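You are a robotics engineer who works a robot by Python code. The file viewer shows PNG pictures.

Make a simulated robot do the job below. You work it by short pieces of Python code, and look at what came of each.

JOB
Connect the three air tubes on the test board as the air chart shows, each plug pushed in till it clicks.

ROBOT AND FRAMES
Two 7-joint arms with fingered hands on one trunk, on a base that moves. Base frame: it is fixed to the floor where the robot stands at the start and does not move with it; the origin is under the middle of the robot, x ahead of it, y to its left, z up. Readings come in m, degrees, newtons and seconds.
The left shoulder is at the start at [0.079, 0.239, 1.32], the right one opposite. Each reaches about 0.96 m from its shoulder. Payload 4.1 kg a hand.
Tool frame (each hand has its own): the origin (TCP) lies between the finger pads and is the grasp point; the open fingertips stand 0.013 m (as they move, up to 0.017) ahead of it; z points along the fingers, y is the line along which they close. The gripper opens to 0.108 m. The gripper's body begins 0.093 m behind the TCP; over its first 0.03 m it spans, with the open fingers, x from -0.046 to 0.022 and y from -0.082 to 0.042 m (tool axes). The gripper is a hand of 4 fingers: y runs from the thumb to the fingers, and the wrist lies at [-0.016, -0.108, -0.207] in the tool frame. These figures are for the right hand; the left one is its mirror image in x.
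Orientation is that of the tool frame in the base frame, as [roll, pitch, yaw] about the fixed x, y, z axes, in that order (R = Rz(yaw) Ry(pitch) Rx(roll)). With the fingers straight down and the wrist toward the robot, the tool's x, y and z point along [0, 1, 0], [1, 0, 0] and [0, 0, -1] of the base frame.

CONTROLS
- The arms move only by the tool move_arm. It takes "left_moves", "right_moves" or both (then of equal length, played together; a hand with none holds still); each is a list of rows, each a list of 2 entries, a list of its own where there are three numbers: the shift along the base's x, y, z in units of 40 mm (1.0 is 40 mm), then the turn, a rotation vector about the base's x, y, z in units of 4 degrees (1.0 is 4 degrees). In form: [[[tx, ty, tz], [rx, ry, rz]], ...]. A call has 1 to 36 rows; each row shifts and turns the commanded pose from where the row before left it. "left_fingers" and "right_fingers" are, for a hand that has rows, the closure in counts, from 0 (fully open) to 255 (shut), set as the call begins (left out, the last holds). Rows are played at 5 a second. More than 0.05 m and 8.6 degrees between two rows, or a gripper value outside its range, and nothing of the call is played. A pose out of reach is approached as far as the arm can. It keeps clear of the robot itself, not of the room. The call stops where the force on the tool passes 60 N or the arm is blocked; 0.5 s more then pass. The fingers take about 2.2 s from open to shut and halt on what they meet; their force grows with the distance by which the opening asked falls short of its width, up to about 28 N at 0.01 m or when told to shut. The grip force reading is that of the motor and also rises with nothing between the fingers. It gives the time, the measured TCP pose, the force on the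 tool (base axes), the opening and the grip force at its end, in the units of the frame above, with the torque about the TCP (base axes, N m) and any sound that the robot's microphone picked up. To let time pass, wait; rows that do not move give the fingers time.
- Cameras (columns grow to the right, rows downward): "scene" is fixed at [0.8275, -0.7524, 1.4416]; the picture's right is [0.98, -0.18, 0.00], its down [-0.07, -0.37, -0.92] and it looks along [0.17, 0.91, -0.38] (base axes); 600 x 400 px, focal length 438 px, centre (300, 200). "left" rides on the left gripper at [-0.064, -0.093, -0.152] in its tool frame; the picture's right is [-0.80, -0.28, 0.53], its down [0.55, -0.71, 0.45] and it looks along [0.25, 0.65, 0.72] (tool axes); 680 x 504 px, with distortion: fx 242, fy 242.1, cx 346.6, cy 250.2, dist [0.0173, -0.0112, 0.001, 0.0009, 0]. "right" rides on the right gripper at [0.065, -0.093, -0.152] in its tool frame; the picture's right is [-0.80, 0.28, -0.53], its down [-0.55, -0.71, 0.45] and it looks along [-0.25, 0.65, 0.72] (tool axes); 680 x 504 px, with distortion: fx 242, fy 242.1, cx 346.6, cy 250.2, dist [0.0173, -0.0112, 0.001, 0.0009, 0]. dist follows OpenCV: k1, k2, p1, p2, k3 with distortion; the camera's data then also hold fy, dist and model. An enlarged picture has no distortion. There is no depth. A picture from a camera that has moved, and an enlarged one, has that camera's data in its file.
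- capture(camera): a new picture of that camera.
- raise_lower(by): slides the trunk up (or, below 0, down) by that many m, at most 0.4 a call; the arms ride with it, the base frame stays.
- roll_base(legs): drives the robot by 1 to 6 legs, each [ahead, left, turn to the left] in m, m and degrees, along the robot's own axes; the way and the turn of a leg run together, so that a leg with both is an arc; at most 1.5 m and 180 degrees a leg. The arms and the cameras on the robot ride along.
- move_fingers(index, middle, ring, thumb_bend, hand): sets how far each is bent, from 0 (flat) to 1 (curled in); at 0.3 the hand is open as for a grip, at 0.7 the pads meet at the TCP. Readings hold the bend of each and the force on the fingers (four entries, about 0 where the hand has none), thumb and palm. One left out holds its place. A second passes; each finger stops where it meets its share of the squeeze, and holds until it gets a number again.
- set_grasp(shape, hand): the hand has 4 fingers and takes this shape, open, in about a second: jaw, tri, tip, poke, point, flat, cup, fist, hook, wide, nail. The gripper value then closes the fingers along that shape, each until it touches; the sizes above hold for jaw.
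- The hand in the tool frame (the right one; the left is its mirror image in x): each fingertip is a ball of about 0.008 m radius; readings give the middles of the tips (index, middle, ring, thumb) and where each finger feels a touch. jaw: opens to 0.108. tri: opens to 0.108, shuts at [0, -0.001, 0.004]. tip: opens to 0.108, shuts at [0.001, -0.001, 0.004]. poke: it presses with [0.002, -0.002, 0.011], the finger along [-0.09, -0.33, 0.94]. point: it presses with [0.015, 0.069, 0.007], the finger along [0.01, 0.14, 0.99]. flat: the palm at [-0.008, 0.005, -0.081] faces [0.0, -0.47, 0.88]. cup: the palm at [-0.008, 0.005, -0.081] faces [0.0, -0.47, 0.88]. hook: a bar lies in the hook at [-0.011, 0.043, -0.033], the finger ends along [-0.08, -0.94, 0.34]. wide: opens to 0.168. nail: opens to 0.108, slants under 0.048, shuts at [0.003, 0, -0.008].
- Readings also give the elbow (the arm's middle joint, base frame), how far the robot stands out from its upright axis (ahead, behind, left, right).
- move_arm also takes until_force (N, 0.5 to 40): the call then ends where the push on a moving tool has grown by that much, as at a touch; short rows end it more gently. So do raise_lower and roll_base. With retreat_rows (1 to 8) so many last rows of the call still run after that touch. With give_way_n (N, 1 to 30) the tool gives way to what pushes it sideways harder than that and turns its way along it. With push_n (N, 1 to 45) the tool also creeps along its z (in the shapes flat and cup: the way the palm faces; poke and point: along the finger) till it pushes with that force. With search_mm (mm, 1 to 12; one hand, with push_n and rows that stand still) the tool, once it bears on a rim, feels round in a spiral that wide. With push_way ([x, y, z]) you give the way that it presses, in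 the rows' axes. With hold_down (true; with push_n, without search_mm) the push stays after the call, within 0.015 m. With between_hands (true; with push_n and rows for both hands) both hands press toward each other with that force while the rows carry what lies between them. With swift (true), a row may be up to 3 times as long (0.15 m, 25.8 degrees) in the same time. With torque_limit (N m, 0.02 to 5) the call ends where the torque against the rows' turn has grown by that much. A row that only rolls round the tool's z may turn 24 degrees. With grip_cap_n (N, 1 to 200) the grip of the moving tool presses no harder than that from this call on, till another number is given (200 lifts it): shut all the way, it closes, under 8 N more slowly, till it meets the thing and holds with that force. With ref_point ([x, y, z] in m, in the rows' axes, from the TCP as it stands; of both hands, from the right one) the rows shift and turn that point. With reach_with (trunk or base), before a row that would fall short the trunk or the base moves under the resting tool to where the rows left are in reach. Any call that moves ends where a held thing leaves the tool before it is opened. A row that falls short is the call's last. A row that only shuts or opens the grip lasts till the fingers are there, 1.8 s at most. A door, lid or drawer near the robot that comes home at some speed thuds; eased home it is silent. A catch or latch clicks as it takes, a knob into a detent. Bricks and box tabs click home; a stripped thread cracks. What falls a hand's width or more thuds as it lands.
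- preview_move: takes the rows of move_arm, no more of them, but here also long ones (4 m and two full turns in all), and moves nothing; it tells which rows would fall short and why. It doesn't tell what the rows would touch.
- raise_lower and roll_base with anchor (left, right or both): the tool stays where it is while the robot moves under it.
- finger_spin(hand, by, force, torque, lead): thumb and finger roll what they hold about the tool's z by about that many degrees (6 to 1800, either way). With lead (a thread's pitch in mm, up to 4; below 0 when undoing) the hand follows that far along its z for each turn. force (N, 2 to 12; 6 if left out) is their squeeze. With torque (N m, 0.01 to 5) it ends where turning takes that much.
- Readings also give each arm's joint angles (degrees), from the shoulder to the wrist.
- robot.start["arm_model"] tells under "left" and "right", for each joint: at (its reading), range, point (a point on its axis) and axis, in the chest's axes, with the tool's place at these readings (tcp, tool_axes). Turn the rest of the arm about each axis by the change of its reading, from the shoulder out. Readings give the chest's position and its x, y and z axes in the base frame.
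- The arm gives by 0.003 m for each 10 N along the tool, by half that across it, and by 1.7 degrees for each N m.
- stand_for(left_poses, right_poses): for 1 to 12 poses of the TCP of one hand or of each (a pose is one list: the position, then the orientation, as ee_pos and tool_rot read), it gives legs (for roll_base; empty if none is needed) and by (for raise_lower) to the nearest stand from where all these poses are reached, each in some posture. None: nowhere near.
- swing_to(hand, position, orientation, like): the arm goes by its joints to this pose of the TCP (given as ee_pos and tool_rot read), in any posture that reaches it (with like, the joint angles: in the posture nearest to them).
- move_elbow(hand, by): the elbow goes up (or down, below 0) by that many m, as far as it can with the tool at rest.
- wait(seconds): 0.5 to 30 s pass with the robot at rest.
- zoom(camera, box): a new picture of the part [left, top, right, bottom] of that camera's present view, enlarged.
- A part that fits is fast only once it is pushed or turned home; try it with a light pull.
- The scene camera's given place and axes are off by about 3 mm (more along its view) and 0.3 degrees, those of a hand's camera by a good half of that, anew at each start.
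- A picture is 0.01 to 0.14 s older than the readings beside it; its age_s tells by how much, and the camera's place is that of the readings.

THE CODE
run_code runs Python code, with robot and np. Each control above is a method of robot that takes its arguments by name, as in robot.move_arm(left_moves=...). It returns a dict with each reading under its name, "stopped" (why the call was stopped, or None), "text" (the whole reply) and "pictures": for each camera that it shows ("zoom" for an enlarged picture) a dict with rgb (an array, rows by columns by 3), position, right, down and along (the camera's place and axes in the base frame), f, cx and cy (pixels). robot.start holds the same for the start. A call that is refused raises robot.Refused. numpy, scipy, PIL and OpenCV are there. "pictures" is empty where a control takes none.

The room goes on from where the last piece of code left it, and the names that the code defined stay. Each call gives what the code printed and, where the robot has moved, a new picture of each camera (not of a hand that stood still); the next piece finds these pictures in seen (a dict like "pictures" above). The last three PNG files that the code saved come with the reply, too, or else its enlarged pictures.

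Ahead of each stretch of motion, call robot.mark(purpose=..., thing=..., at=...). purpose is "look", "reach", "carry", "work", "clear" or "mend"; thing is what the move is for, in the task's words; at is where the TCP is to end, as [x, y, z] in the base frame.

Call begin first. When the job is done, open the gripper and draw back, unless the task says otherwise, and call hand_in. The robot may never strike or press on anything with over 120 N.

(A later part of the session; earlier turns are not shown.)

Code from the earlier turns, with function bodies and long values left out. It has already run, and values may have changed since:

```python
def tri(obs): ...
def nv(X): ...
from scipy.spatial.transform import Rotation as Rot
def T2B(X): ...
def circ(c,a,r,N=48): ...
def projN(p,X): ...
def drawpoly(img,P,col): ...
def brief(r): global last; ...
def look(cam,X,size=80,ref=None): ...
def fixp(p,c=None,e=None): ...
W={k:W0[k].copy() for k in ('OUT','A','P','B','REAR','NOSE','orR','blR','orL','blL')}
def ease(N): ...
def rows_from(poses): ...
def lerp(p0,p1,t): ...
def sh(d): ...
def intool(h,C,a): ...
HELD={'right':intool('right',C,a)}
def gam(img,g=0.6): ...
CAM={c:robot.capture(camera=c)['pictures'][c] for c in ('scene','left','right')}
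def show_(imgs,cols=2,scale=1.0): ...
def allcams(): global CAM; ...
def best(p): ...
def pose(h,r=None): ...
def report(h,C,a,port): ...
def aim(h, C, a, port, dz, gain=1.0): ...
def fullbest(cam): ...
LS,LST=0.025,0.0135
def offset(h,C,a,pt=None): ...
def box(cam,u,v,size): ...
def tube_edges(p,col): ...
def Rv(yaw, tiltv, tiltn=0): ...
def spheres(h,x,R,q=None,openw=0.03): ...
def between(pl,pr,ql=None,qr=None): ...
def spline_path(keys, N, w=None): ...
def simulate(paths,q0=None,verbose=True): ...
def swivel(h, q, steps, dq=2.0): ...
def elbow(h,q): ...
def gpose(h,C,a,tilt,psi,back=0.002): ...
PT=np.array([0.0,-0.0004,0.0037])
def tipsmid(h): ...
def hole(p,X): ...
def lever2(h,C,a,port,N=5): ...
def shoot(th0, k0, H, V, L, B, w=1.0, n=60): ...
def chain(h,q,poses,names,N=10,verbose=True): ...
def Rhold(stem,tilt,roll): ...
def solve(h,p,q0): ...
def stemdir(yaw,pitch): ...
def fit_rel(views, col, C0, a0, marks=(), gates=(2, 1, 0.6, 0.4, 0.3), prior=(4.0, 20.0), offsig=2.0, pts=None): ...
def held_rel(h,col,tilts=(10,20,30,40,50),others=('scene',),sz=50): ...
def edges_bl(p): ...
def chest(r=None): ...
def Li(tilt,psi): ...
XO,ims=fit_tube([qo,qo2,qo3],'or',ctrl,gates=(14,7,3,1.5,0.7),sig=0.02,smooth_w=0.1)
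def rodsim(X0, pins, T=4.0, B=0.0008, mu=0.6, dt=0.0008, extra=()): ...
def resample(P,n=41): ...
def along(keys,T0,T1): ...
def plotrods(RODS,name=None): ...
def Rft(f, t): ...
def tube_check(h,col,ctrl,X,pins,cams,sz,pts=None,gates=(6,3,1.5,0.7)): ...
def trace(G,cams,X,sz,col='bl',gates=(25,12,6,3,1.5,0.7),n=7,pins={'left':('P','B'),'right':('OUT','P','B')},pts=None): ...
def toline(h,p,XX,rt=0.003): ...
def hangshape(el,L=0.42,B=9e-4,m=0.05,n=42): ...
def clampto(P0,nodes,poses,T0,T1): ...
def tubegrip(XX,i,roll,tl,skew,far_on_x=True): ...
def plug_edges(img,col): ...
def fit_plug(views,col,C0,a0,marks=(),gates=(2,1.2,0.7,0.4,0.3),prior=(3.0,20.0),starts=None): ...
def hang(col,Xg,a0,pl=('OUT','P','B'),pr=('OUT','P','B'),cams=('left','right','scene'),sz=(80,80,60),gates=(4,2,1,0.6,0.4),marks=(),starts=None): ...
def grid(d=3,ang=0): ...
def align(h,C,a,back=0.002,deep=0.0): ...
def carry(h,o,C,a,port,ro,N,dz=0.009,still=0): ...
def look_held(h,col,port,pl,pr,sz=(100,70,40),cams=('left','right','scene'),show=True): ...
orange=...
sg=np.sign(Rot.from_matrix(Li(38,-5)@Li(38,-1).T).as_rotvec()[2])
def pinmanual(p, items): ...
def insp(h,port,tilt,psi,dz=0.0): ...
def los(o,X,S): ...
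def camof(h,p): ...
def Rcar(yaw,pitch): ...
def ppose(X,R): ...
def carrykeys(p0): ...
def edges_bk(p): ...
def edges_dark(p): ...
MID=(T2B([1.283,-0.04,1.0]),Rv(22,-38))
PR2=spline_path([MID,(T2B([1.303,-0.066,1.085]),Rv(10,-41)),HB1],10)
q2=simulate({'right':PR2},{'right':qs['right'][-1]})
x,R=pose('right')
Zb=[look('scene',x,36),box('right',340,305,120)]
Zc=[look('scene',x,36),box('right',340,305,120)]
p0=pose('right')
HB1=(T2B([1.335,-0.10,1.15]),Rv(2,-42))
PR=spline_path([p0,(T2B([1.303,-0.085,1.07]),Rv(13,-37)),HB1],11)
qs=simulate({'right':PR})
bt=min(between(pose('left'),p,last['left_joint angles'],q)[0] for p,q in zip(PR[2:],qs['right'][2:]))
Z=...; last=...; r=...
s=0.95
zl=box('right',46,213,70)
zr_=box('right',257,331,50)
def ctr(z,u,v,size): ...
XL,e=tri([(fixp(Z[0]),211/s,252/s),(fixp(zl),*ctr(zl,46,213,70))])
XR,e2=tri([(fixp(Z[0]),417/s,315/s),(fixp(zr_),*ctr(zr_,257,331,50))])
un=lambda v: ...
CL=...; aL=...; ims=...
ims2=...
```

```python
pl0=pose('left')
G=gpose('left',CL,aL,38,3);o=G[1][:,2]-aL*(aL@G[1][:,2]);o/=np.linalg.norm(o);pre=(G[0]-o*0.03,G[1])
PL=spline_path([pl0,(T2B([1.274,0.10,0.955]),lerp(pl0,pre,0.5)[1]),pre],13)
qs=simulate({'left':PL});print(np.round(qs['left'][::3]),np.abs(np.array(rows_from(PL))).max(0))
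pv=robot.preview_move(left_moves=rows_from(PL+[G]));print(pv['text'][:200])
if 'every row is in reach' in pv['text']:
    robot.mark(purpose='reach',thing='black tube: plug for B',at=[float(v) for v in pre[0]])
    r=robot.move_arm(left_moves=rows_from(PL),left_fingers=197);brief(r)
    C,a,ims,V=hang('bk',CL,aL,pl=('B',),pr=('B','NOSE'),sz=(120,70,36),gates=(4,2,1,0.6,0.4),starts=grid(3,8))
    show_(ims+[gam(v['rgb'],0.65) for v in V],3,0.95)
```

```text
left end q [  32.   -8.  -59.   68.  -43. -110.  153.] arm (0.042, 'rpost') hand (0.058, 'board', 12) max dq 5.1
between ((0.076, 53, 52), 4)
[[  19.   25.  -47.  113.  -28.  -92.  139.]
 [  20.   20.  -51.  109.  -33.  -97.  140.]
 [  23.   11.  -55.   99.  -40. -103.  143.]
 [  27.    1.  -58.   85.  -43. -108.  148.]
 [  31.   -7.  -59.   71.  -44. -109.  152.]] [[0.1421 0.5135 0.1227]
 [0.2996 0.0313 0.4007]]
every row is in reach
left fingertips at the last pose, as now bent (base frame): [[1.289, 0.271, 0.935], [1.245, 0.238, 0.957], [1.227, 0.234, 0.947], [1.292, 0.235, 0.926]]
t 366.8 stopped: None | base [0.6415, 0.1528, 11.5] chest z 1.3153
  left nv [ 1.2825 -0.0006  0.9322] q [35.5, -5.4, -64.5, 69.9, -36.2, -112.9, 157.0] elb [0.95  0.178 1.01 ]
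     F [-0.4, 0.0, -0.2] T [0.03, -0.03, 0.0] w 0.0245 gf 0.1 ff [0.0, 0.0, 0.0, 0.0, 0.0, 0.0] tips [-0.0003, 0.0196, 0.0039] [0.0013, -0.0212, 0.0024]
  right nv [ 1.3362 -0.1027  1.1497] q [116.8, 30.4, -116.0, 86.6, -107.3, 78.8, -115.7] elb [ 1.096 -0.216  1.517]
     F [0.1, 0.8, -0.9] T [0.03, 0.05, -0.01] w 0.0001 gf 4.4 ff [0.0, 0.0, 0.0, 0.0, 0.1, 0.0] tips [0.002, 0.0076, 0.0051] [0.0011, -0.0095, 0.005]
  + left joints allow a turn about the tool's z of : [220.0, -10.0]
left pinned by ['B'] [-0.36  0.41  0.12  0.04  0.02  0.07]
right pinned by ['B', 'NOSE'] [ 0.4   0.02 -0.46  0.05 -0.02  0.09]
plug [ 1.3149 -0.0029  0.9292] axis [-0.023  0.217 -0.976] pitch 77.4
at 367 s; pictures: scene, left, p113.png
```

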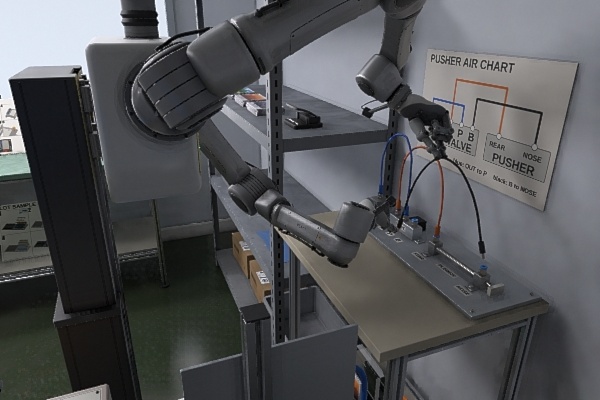

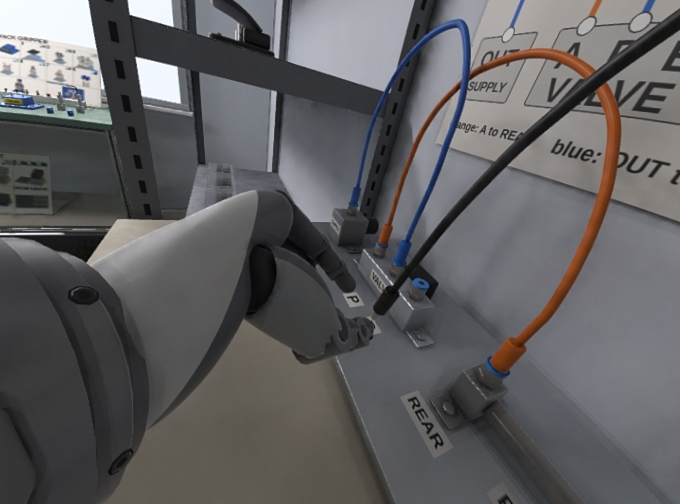

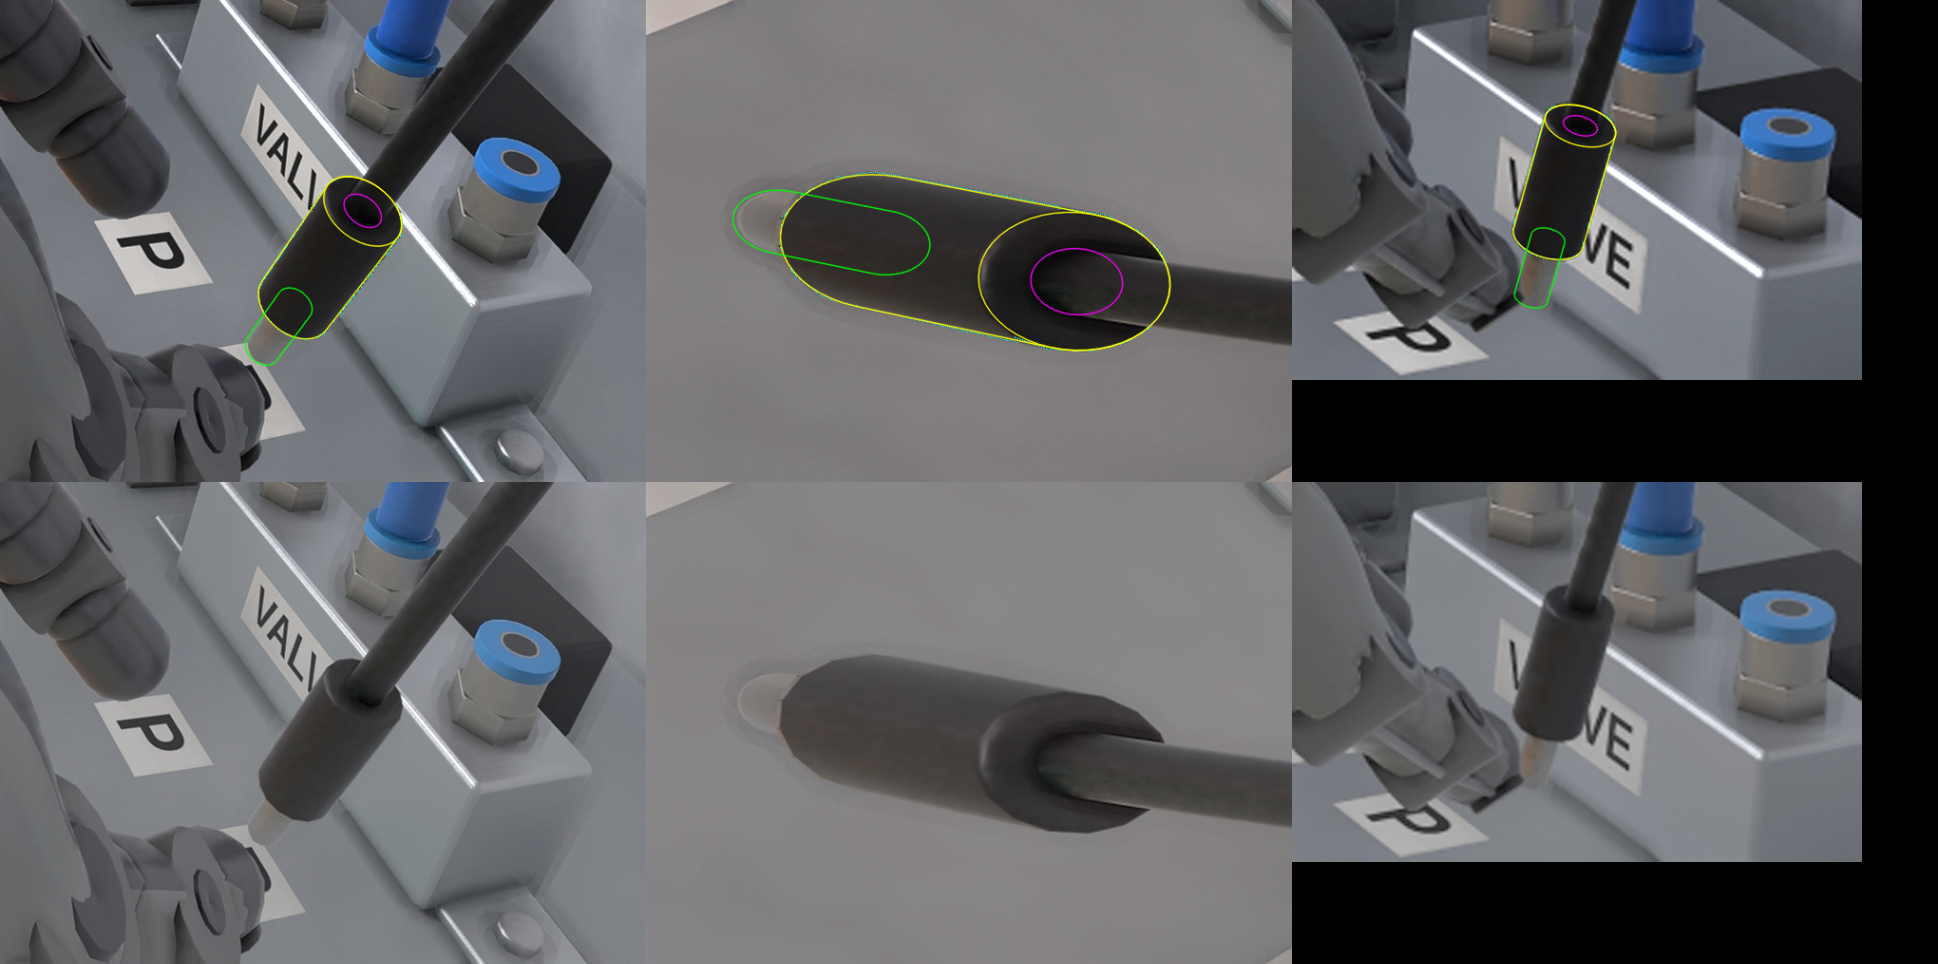

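```python
G=gpose('left',C,a,38,3)
PL=[lerp(pose('left'),G,t) for t in ease(5)]
robot.mark(purpose='reach',thing='black tube: plug for B',at=[float(v) for v in G[0]])
r=robot.move_arm(left_moves=rows_from(PL));brief(r)
C,a,ims,V=hang('bk',C,a,pl=('B',),pr=('B','NOSE'),sz=(120,90,36),gates=(2,1,0.6,0.4),starts=grid(1.5,6))
offset('left',C,a);intool('left',C,a);print('align',nv(align('left',C,a))*1000)
show_(ims+[gam(v['rgb'],0.65) for v in V],3,0.95)
```

```text
t 368.2 stopped: None | base [0.6416, 0.1528, 11.5] chest z 1.3154
  left nv [ 1.311  -0.0037  0.9347] q [42.9, -3.9, -69.1, 66.3, -24.1, -113.7, 162.0] elb [0.992 0.178 1.038]
     F [-0.5, -0.8, 0.5] T [0.01, -0.02, 0.0] w 0.0245 gf 0.0 ff [0.0, 0.0, 0.0, 0.0, 0.1, 0.1] tips [-0.0003, 0.0196, 0.0039] [0.0013, -0.0212, 0.0024]
  right nv [ 1.3362 -0.1028  1.1497] q [116.8, 30.4, -116.0, 86.6, -107.3, 78.8, -115.7] elb [ 1.096 -0.216  1.517]
     F [-0.6, -0.4, -0.7] T [0.03, 0.0, 0.0] w 0.0001 gf 4.2 ff [0.0, 0.1, 0.0, 0.0, 0.0, 0.1] tips [0.002, 0.0076, 0.0051] [0.0011, -0.0095, 0.005]
  + left joints allow a turn about the tool's z of : [210.0, -20.0]
left pinned by ['B'] [-0.28 -0.2  -0.48 -0.06  0.05  0.01]
right pinned by ['B', 'NOSE'] [ 0.39  0.03 -0.46  0.05 -0.02  0.09]
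plug [ 1.3148 -0.0029  0.9295] axis [-0.023  0.221 -0.975] pitch 77.2
left pinch from plug centre: along stem -2.0, across -1.2, deeper -0.5 mm
left plug in tool: centre [1.3 0.8 5.4] axis [0.784 0.009 0.62 ] tilt 38.3 skew 0.5
align [0.5876 1.1201 0.1991]
at 368 s; pictures: scene, left, p114.png
```

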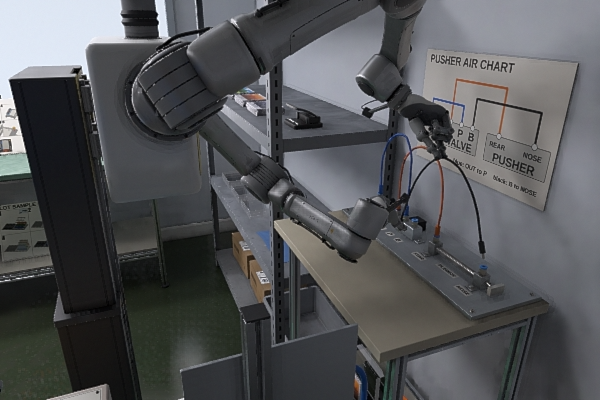

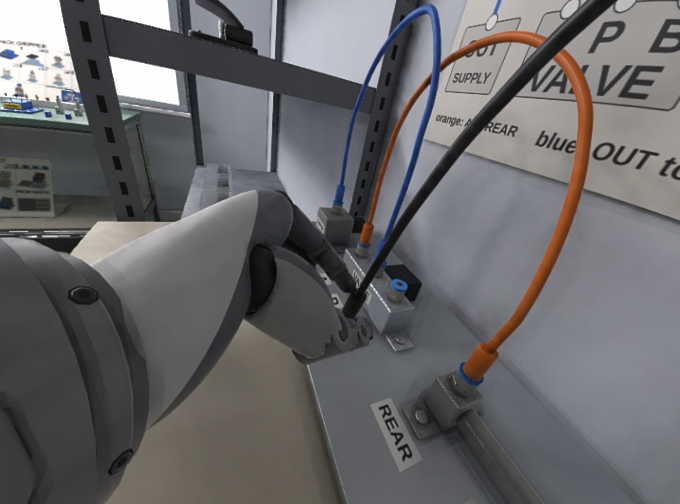

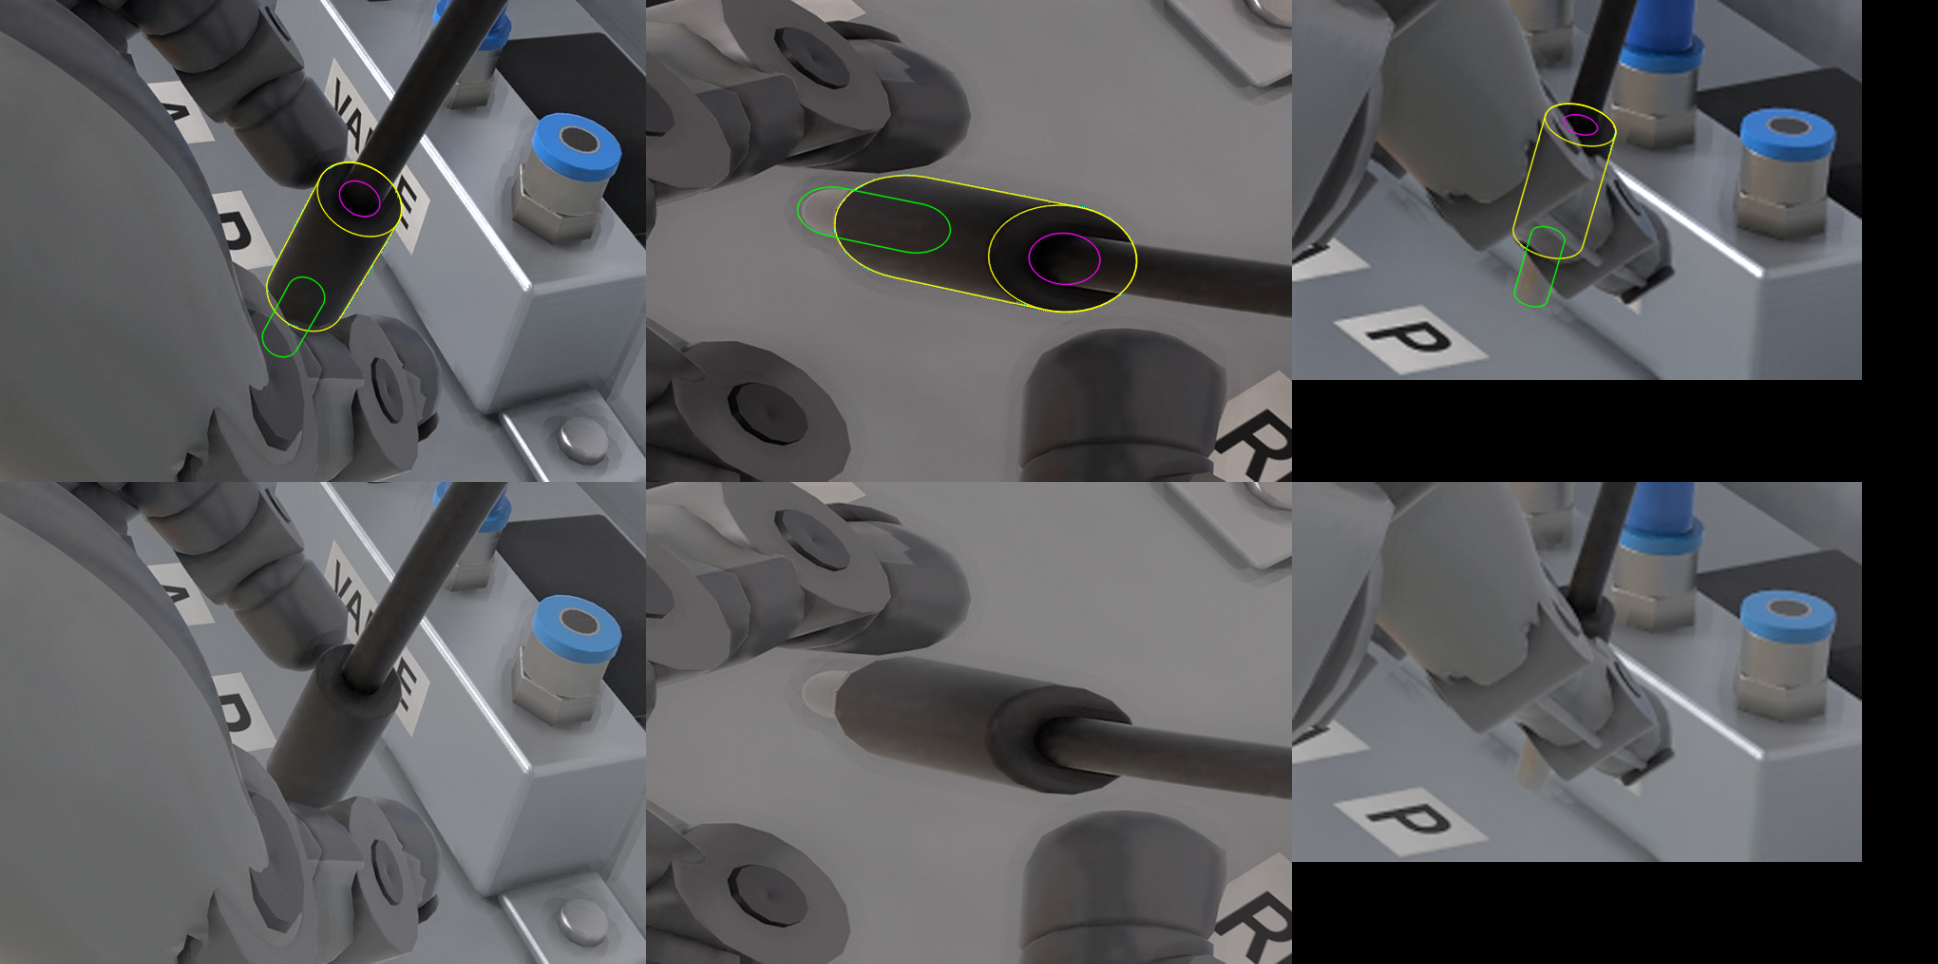

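```python
d=align('left',C,a,deep=0.001)
robot.mark(purpose='reach',thing='black tube: grip the plug for B',at=[float(v) for v in pose('left')[0]+d])
r=robot.move_arm(left_moves=[sh(d)]+[sh([0,0,0])]*5,left_fingers=255,grip_cap_n=200);brief(r)
C,a,ims,V=hang('bk',C,a,pl=('B',),pr=('B','NOSE'),sz=(120,90,36),gates=(2,1,0.6,0.4),starts=grid(1.5,6))
offset('left',C,a,tipsmid('left'));HELD['left']=intool('left',C,a)
show_(ims+[gam(v['rgb'],0.65) for v in V],3,0.95)
```

```text
t 369.9 stopped: None | base [0.6416, 0.1528, 11.5] chest z 1.3139
  left nv [ 1.3148 -0.0037  0.936 ] q [43.9, -3.2, -70.2, 66.9, -22.1, -114.3, 162.8] elb [0.994 0.177 1.042]
     F [0.4, 0.3, 0.3] T [0.02, 0.01, 0.03] w 0.0083 gf 16.2 ff [23.5, 0.1, 0.0, 0.1, 23.8, 0.0] tips [-0.002, 0.0111, 0.0043] [-0.0015, -0.0102, 0.0021]
  right nv [ 1.3362 -0.1028  1.1498] q [116.9, 30.5, -116.0, 86.6, -107.2, 78.8, -115.7] elb [ 1.093 -0.215  1.513]
     F [0.3, 1.1, 0.2] T [0.01, -0.02, -0.02] w 0.0001 gf 4.5 ff [0.0, 0.0, 0.0, 0.0, 0.1, 0.0] tips [0.002, 0.0076, 0.0051] [0.0011, -0.0095, 0.005]
  + left_mean force : [0.06, 0.1, 0.2]
  + left_touch : [[-0.0003, 0.0076, 0.0026], None, None, [-0.0004, -0.005, 0.0021]]
  + right_mean force : [-0.02, -0.14, -0.29]
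  + left joints allow a turn about the tool's z of : [210.0, -20.0]
left pinned by ['B'] [ 0.29 -0.63 -0.51 -0.09  0.01 -0.07]
right pinned by ['B', 'NOSE'] [ 0.35  0.04 -0.48  0.05 -0.01  0.09]
plug [ 1.3131 -0.0016  0.9308] axis [-0.029  0.196 -0.98 ] pitch 78.6
left pinch from plug centre: along stem -3.7, across -0.4, deeper 3.3 mm
left plug in tool: centre [3.2 0.8 2.9] axis [ 0.788 -0.016  0.616] tilt 38.0 skew -0.9
at 370 s; pictures: scene, left, p115.png
```

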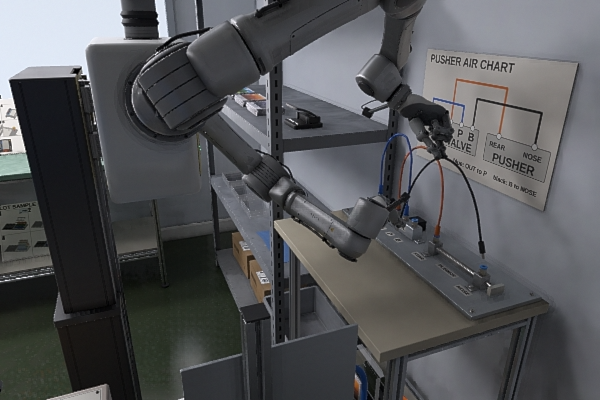

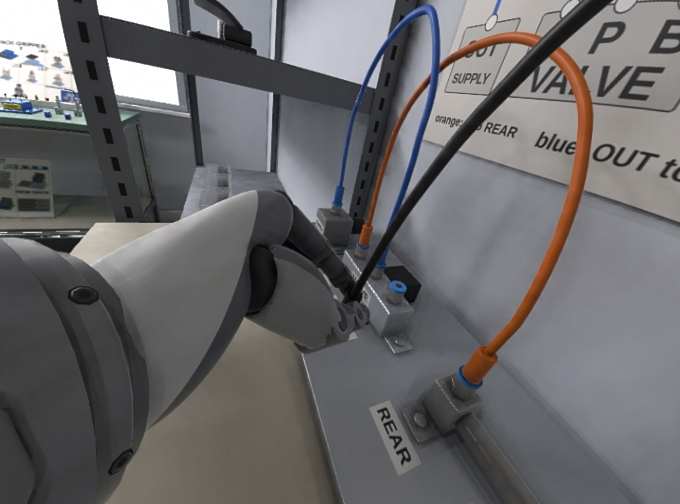

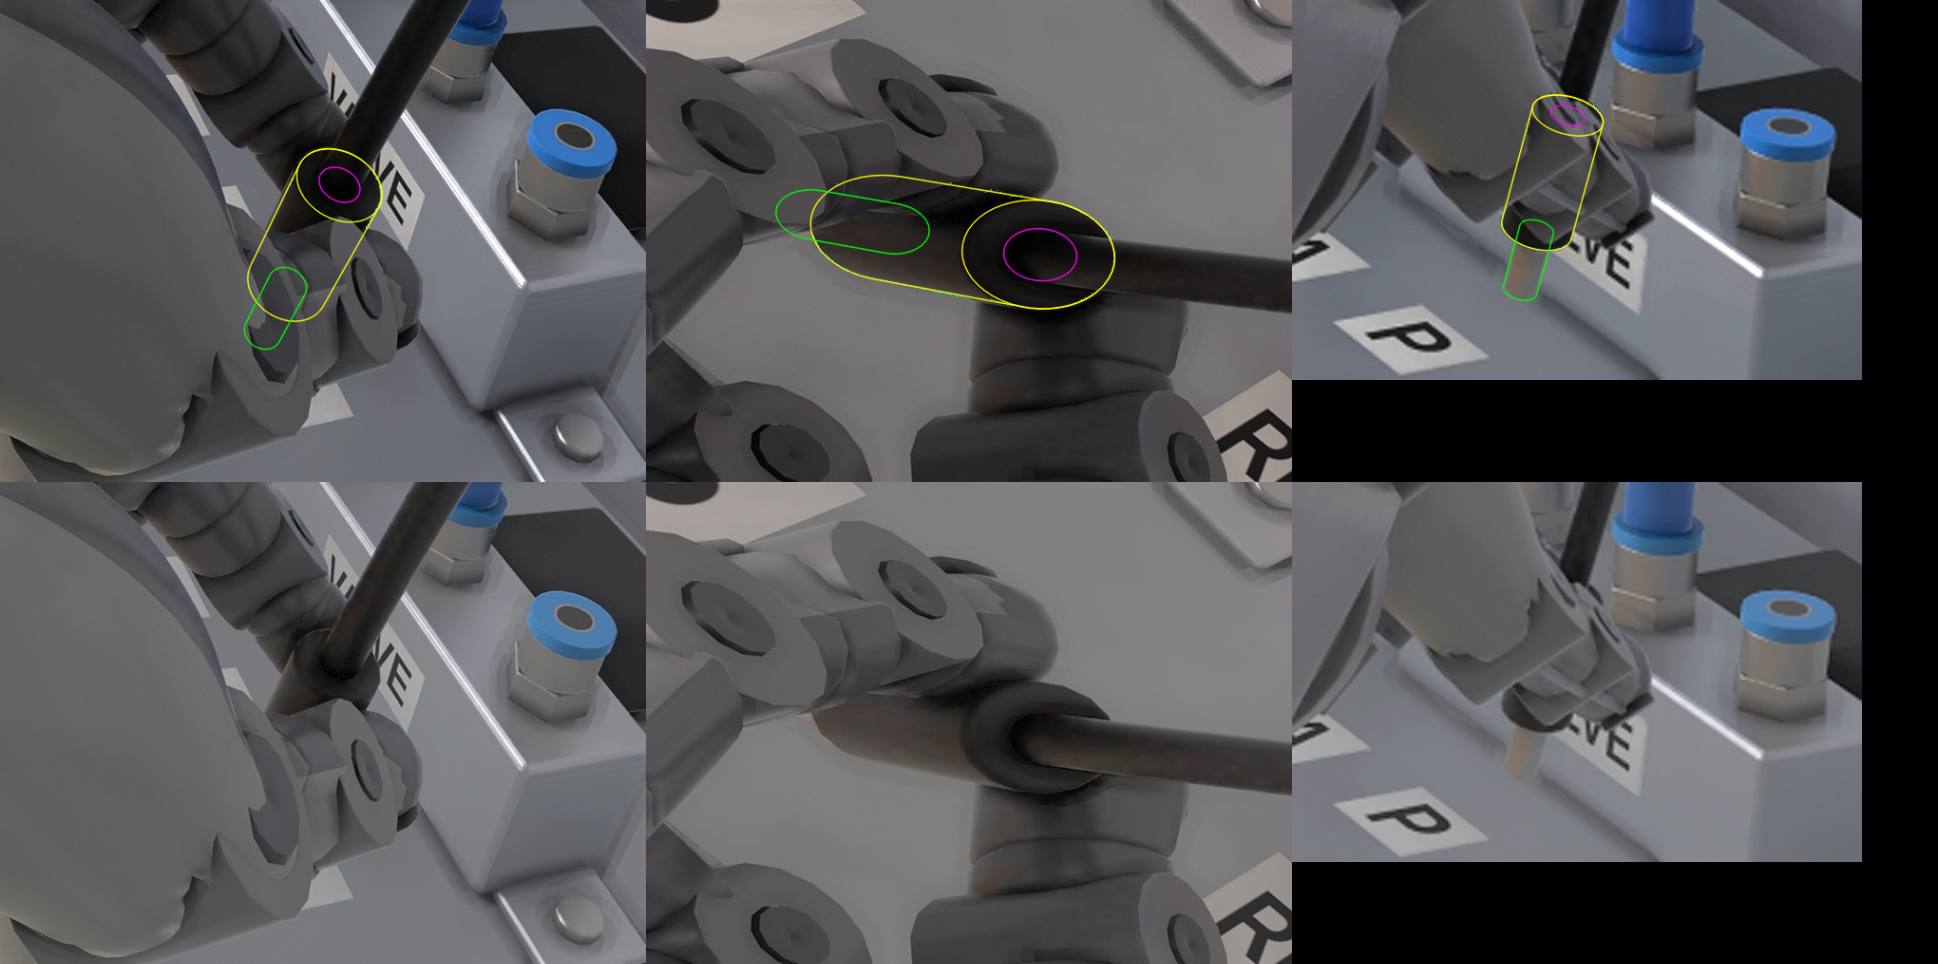

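```python
def carry2(h,o,port,ro,N,twist=0,dz=0.009,zearly=0.55):
    p0=pose(h);c,d=HELD[h];C=p0[0]+p0[1]@c;a=p0[1]@d
    tA=aim(h,C,a,port,dz);C1=tA[0]+tA[1]@c;R1=Rot.from_euler('z',twist,degrees=True).as_matrix()@tA[1];ph=[]
    for t in ease(N):
        R=lerp(p0,(tA[0],R1),min(1,t/0.9))[1];f=0.5*np.sin(np.pi/2*min(1,t/0.95))+0.5*min(1,t/0.95)
        top=max(C[2],C1[2]+0.006);z=C[2]+(top-C[2])*np.sin(np.pi/2*min(1,t/zearly))-(top-C1[2])*max(0,(t-zearly)/(1-zearly))**1.6
        ph.append((np.r_[C[:2]+f*(C1-C)[:2],z]-R@c,R))
    po=[lerp(pose(o),ro,t) for t in ease(N)]
    print('chord',[round(float(np.linalg.norm(p[0]+p[1]@c-q[0]-q[1]@PT)),3) for p,q in zip(ph,po)][::2])
    print('tip',np.round([nv(p[0]+p[1]@(c+d*(LS/2+LST))) for p in ph],4)[::2])
    return ph,po
HB2=(T2B([1.372,-0.077,1.153]),Rv(-9,-42))
PL,PR=carry2('left','right','B',HB2,10,twist=sg*7)
qs=simulate({'left':PL,'right':PR});print('orange',min(toline('right',p,XO) for p in PR),min(toline('left',p,orange,0.004) for p in PL), nv(PL[-1][1][:,2]))
pv=robot.preview_move(left_moves=rows_from(PL),right_moves=rows_from(PR));print(pv['text'][:150])
if 'every row is in reach' in pv['text']:
    robot.mark(purpose='carry',thing='black tube: plug to port B',at=[float(v) for v in PL[-1][0]])
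    r=robot.move_arm(left_moves=rows_from(PL),right_moves=rows_from(PR));brief(r)
    C,a=look_held('left','bk','B',(),('NOSE',),sz=(100,70,36))
```

```text
chord [0.239, 0.232, 0.223, 0.223, 0.226, 0.228]
tip [[1.3123 0.0036 0.9053]
 [1.3259 0.0083 0.9146]
 [1.3477 0.0157 0.9264]
 [1.3687 0.0226 0.9291]
 [1.3824 0.0267 0.9261]
 [1.3862 0.028  0.9234]]
left end q [  49.   -3.  -60.   60.  -17. -106.  169.] arm (0.084, 'rpost') hand (0.029, 'ports', 0) max dq 1.6
right end q [ 113.   22. -115.   67. -101.   85. -121.] arm (0.141, 'wall') hand (0.077, 'wall', 11) max dq 2.6
between ((0.026, 52, 12), 8)
orange 0.067 0.031 [ 0.7851  0.0656 -0.6159]
every row is in reach
left fingertips at the last pose, as now bent (base frame): [[1.356, 0.31, 0.953], [1.306, 0.281, 0.983], [1.29, 0.273, 0.973], 
t 373.1 stopped: None | base [0.6416, 0.1528, 11.5] chest z 1.3165
  left nv [1.3865 0.0281 0.9546] q [49.7, -2.0, -62.5, 60.3, -14.5, -107.1, 170.8] elb [1.022 0.181 1.068]
     F [0.2, 0.6, -0.1] T [0.03, 0.01, 0.03] w 0.0091 gf 13.1 ff [10.6, 0.0, 0.0, 0.0, 10.8, 0.0] tips [-0.002, 0.0111, 0.0043] [-0.0004, -0.011, 0.0028]
  right nv [ 1.3731 -0.0775  1.1527] q [113.2, 22.6, -114.6, 66.8, -101.0, 84.8, -120.9] elb [ 1.106 -0.169  1.481]
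     F [-0.5, 0.1, 0.3] T [0.03, -0.03, 0.0] w 0.0001 gf 4.7 ff [0.1, 0.0, 0.0, 0.1, 0.0, 0.0] tips [0.002, 0.0076, 0.0051] [0.0011, -0.0095, 0.005]
  + left_touch : [[-0.0005, 0.0074, 0.0019], None, None, [-0.0005, -0.0047, 0.0017]]
  + left joints allow a turn about the tool's z of : [230.0, -10.0]
  + right joints allow a turn about the tool's z of : [70.0, -40.0]
no port seen
right pinned by ['NOSE'] [ 0.21 -0.06  0.15 -0.03 -0.04  0.03]
plug [1.386  0.0285 0.9484] axis [ 0.012  0.086 -0.996] pitch 85.0
left plug in tool: centre [5.1 0.  1.4] axis [0.774 0.062 0.63 ] tilt 39.1 skew 3.6
left tip - port (n,v,z mm) [0.1 2.7 8.1] axis [ 0.012  0.086 -0.996] lean deg 5.0
left pinch from plug centre: along stem -3.6, across 0.2, deeper 5.7 mm
at 373 s; pictures: scene, right, left, p116.png
```

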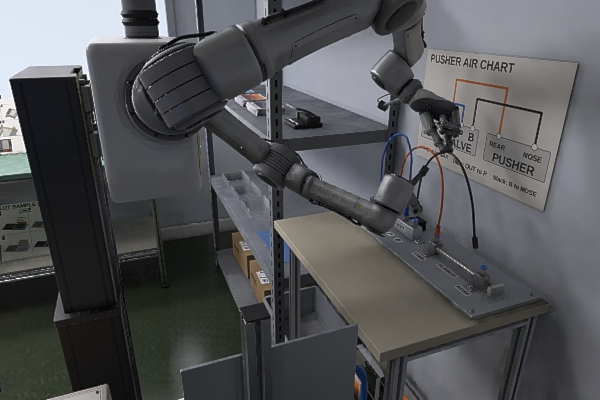

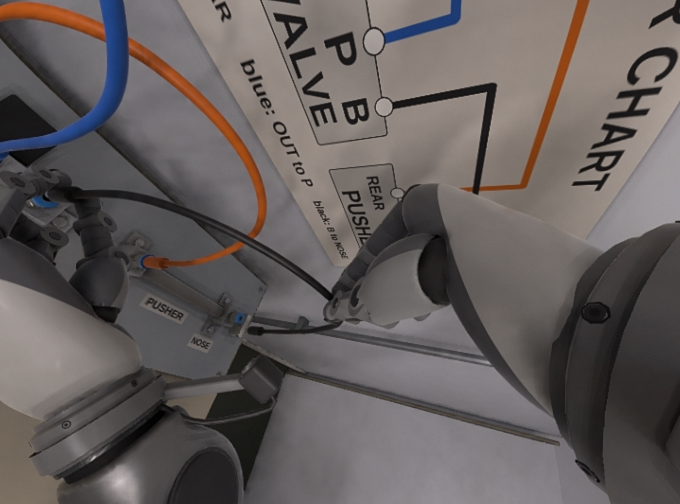

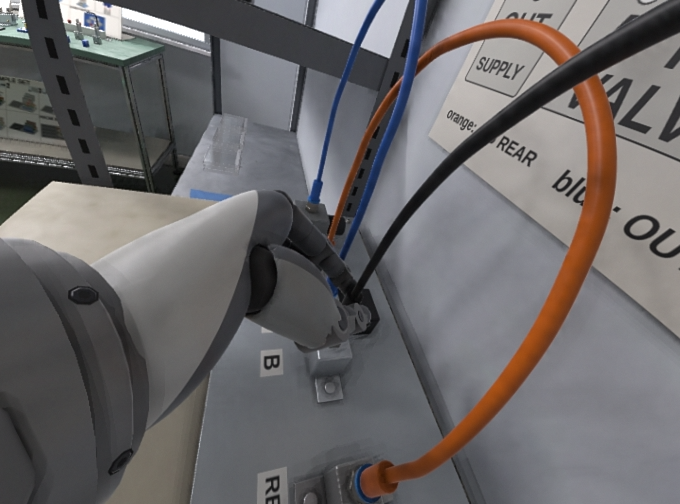

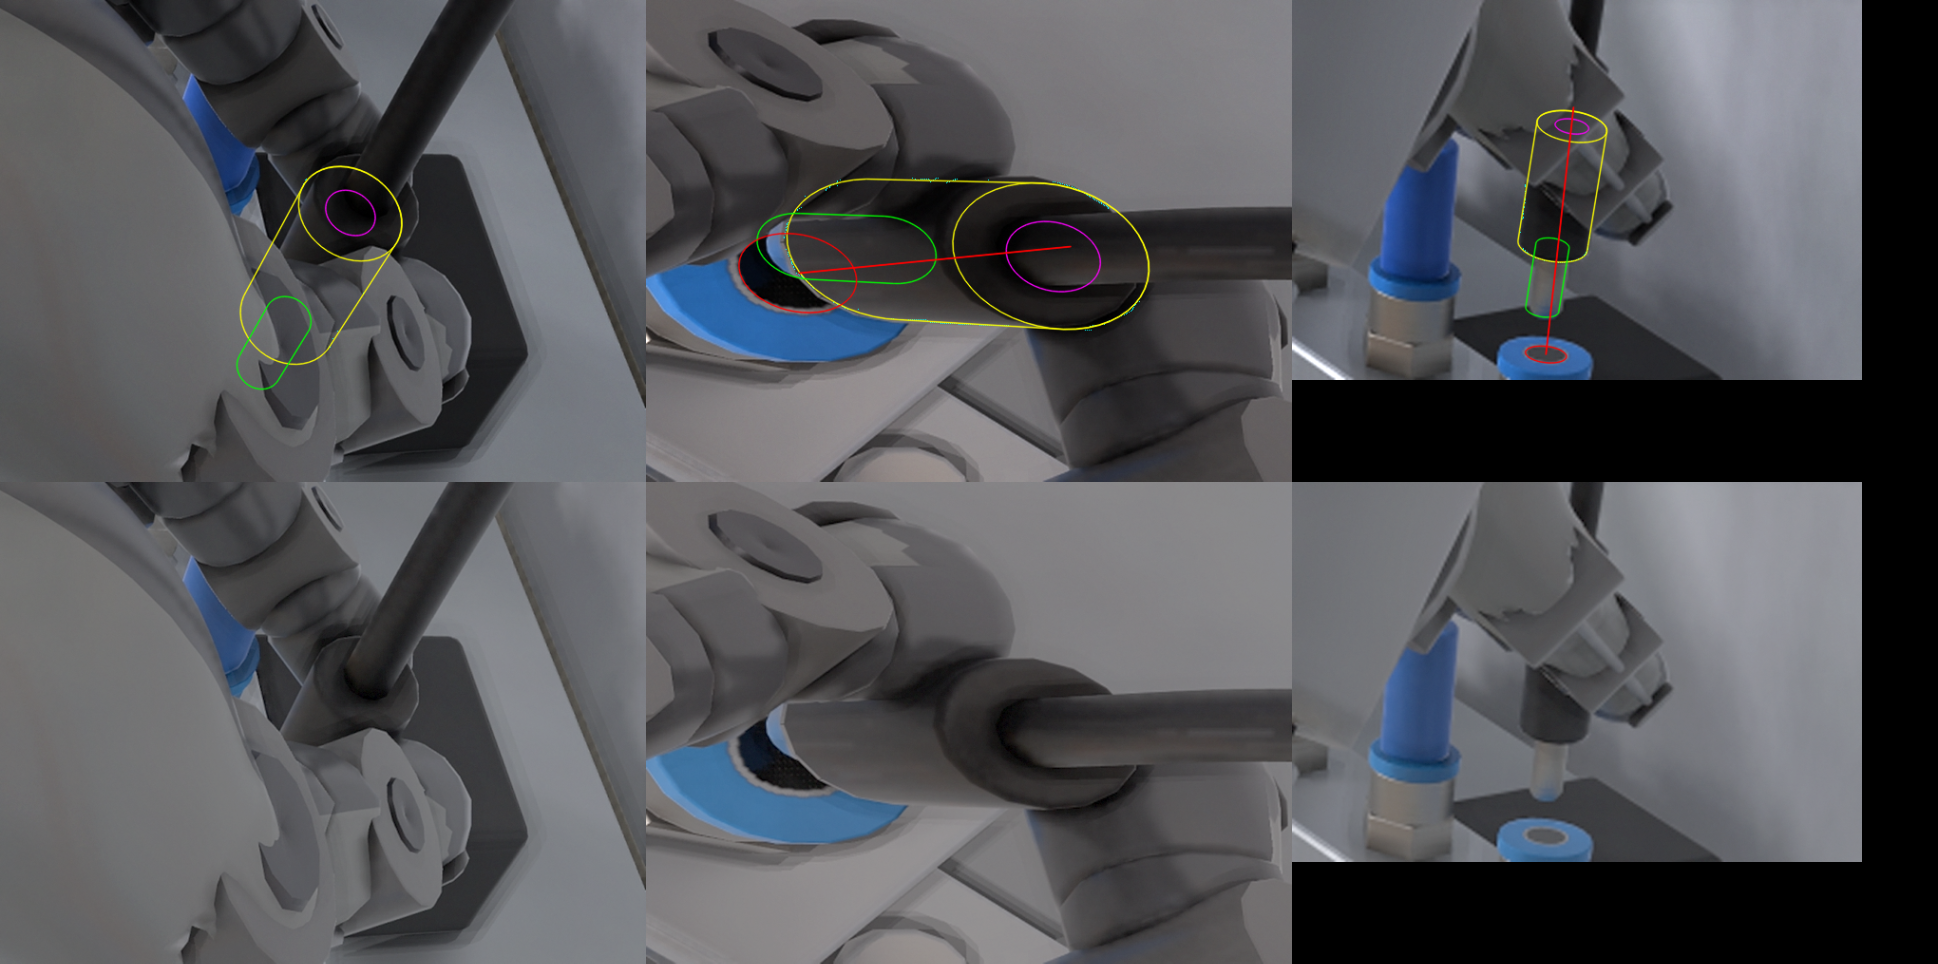

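```python
s=0.95
x,R=pose('left');Xg=x+R@np.array([0.0032,0.0008,0.0029])
zr=look('right',C,70);zs=look('scene',C-[0,0,0.012],30);V=[best(zr),best(zs)]
show_([gam(zr['rgb'],0.5),gam(zs['rgb'],0.65)],2,1.3)
print('hole px',projN(V[0],W['B'][None])[0]*1.3,projN(V[1],W['B'][None])[0]*1.3+[884,0])
```

```text
hole px [221.3747 350.2039] [1252.298   401.8808]
at 373 s; pictures: p117.png
```

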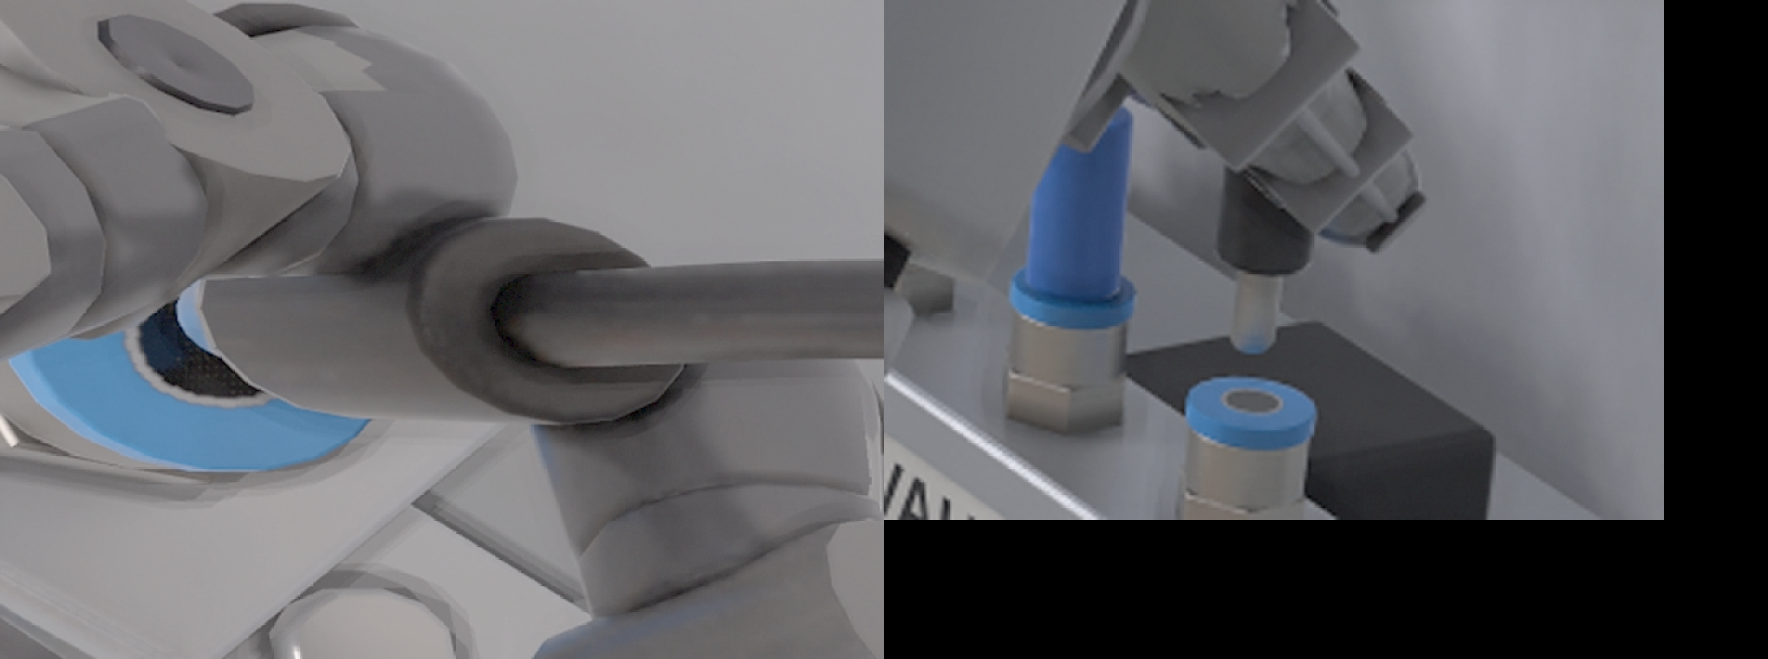

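```python
s=1.3
pinmanual(zr,[(W['B'],211/s,351/s)]);V=[best(zr),best(zs)]
C,a,ims=fit_plug(V,'bk',C,un(T2B([0,0.03,-1])),marks=[(1,LS/2+LST,(1253-884)/s,350/s,1.5),(1,LS/2,(1264-884)/s,256/s,1.5),(0,-LS/2,551/s,320/s,2)],gates=(0.8,0.5,0.3),prior=(6,40))
report('left',C,a,'B');print('centre-port',np.round(nv(C-W['B'])*1000,1));offset('left',C,a,tipsmid('left'));HELD['left']=intool('left',C,a)
for im,v in zip(ims,V): drawpoly(im,projN(v,np.array([W['B'],W['B']+[0,0,0.05]]))-0.5,(255,0,0));drawpoly(im,projN(v,circ(W['B'],[0,0,1],0.0037))-0.5,(255,0,0))
show_(ims,2,1.3)
```

```text
pinned [ 0.45 -0.2   0.16 -0.04 -0.08 -0.  ]
left tip - port (n,v,z mm) [-2.7 -2.   8.7] axis [-0.062 -0.054 -0.997] lean deg 4.7
centre-port [-1.1 -0.6 34.6]
left pinch from plug centre: along stem -3.5, across 0.7, deeper 6.4 mm
left plug in tool: centre [ 5.2 -0.9  0.2] axis [ 0.824 -0.071  0.562] tilt 34.3 skew -4.1
at 373 s; pictures: p118.png
```

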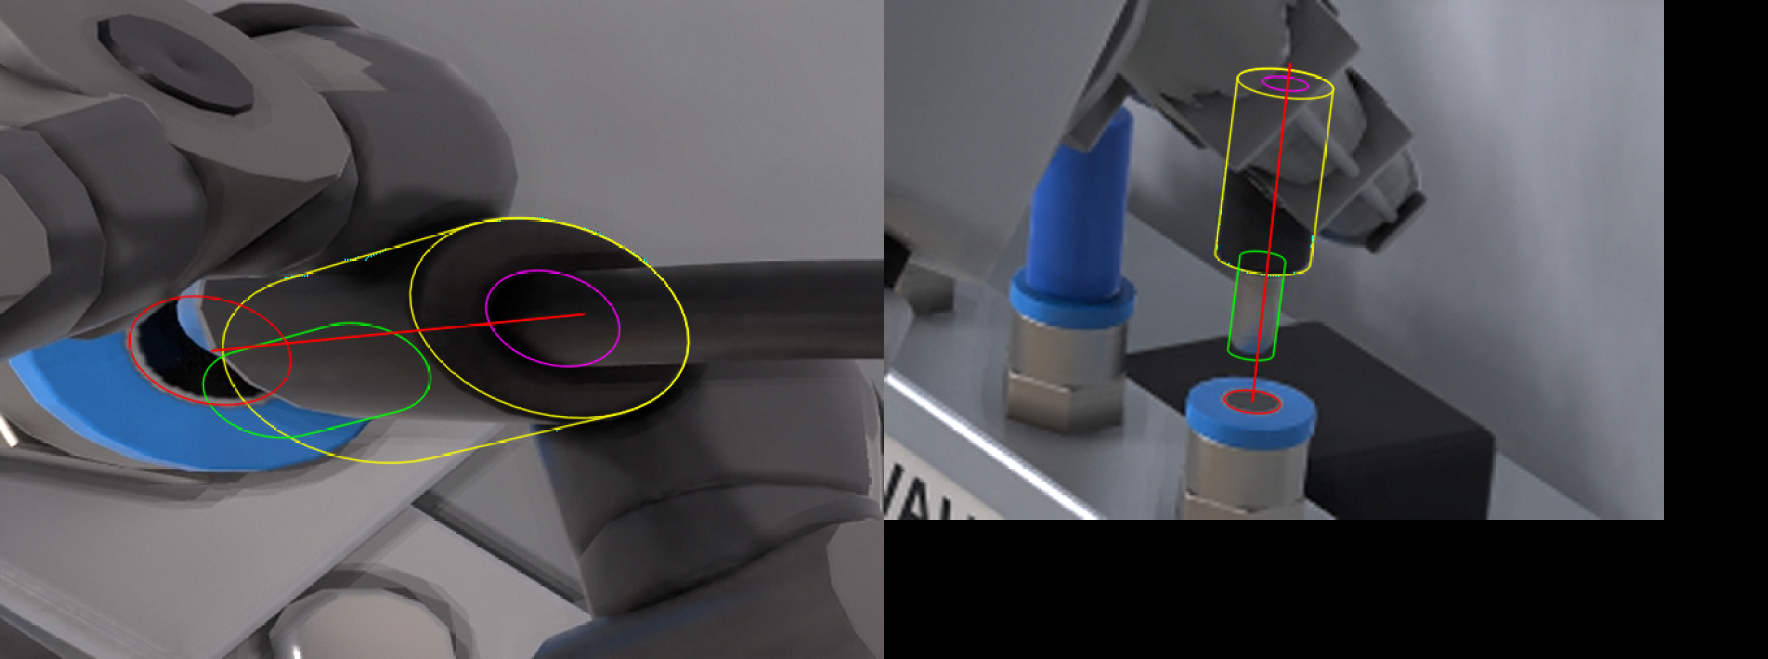

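```python
C,a,ims=fit_plug(V,'bk',C,un(T2B([0,0.05,-1])),marks=[(1,LS/2+LST,(1253-884)/s,350/s,1.5),(1,LS/2,(1264-884)/s,256/s,1.5),(0,-LS/2,551/s,320/s,2),(0,LS/2,328/s,316/s,4)],gates=(0.6,0.4,0.3),prior=(6,40))
report('left',C,a,'B');print('centre-port',np.round(nv(C-W['B'])*1000,1));offset('left',C,a,tipsmid('left'));HELD['left']=intool('left',C,a)
for im,v in zip(ims,V): drawpoly(im,projN(v,np.array([W['B'],W['B']+[0,0,0.05]]))-0.5,(255,0,0));drawpoly(im,projN(v,circ(W['B'],[0,0,1],0.0037))-0.5,(255,0,0))
show_(ims,2,1.3)
```

```text
left tip - port (n,v,z mm) [0.4 1.9 8. ] axis [ 0.019  0.05  -0.999] lean deg 3.0
centre-port [-0.1  0.6 34. ]
left pinch from plug centre: along stem -3.6, across -0.1, deeper 5.5 mm
left plug in tool: centre [5.1 0.2 1.5] axis [0.773 0.026 0.634] tilt 39.3 skew 1.5
at 373 s; pictures: p119.png
```

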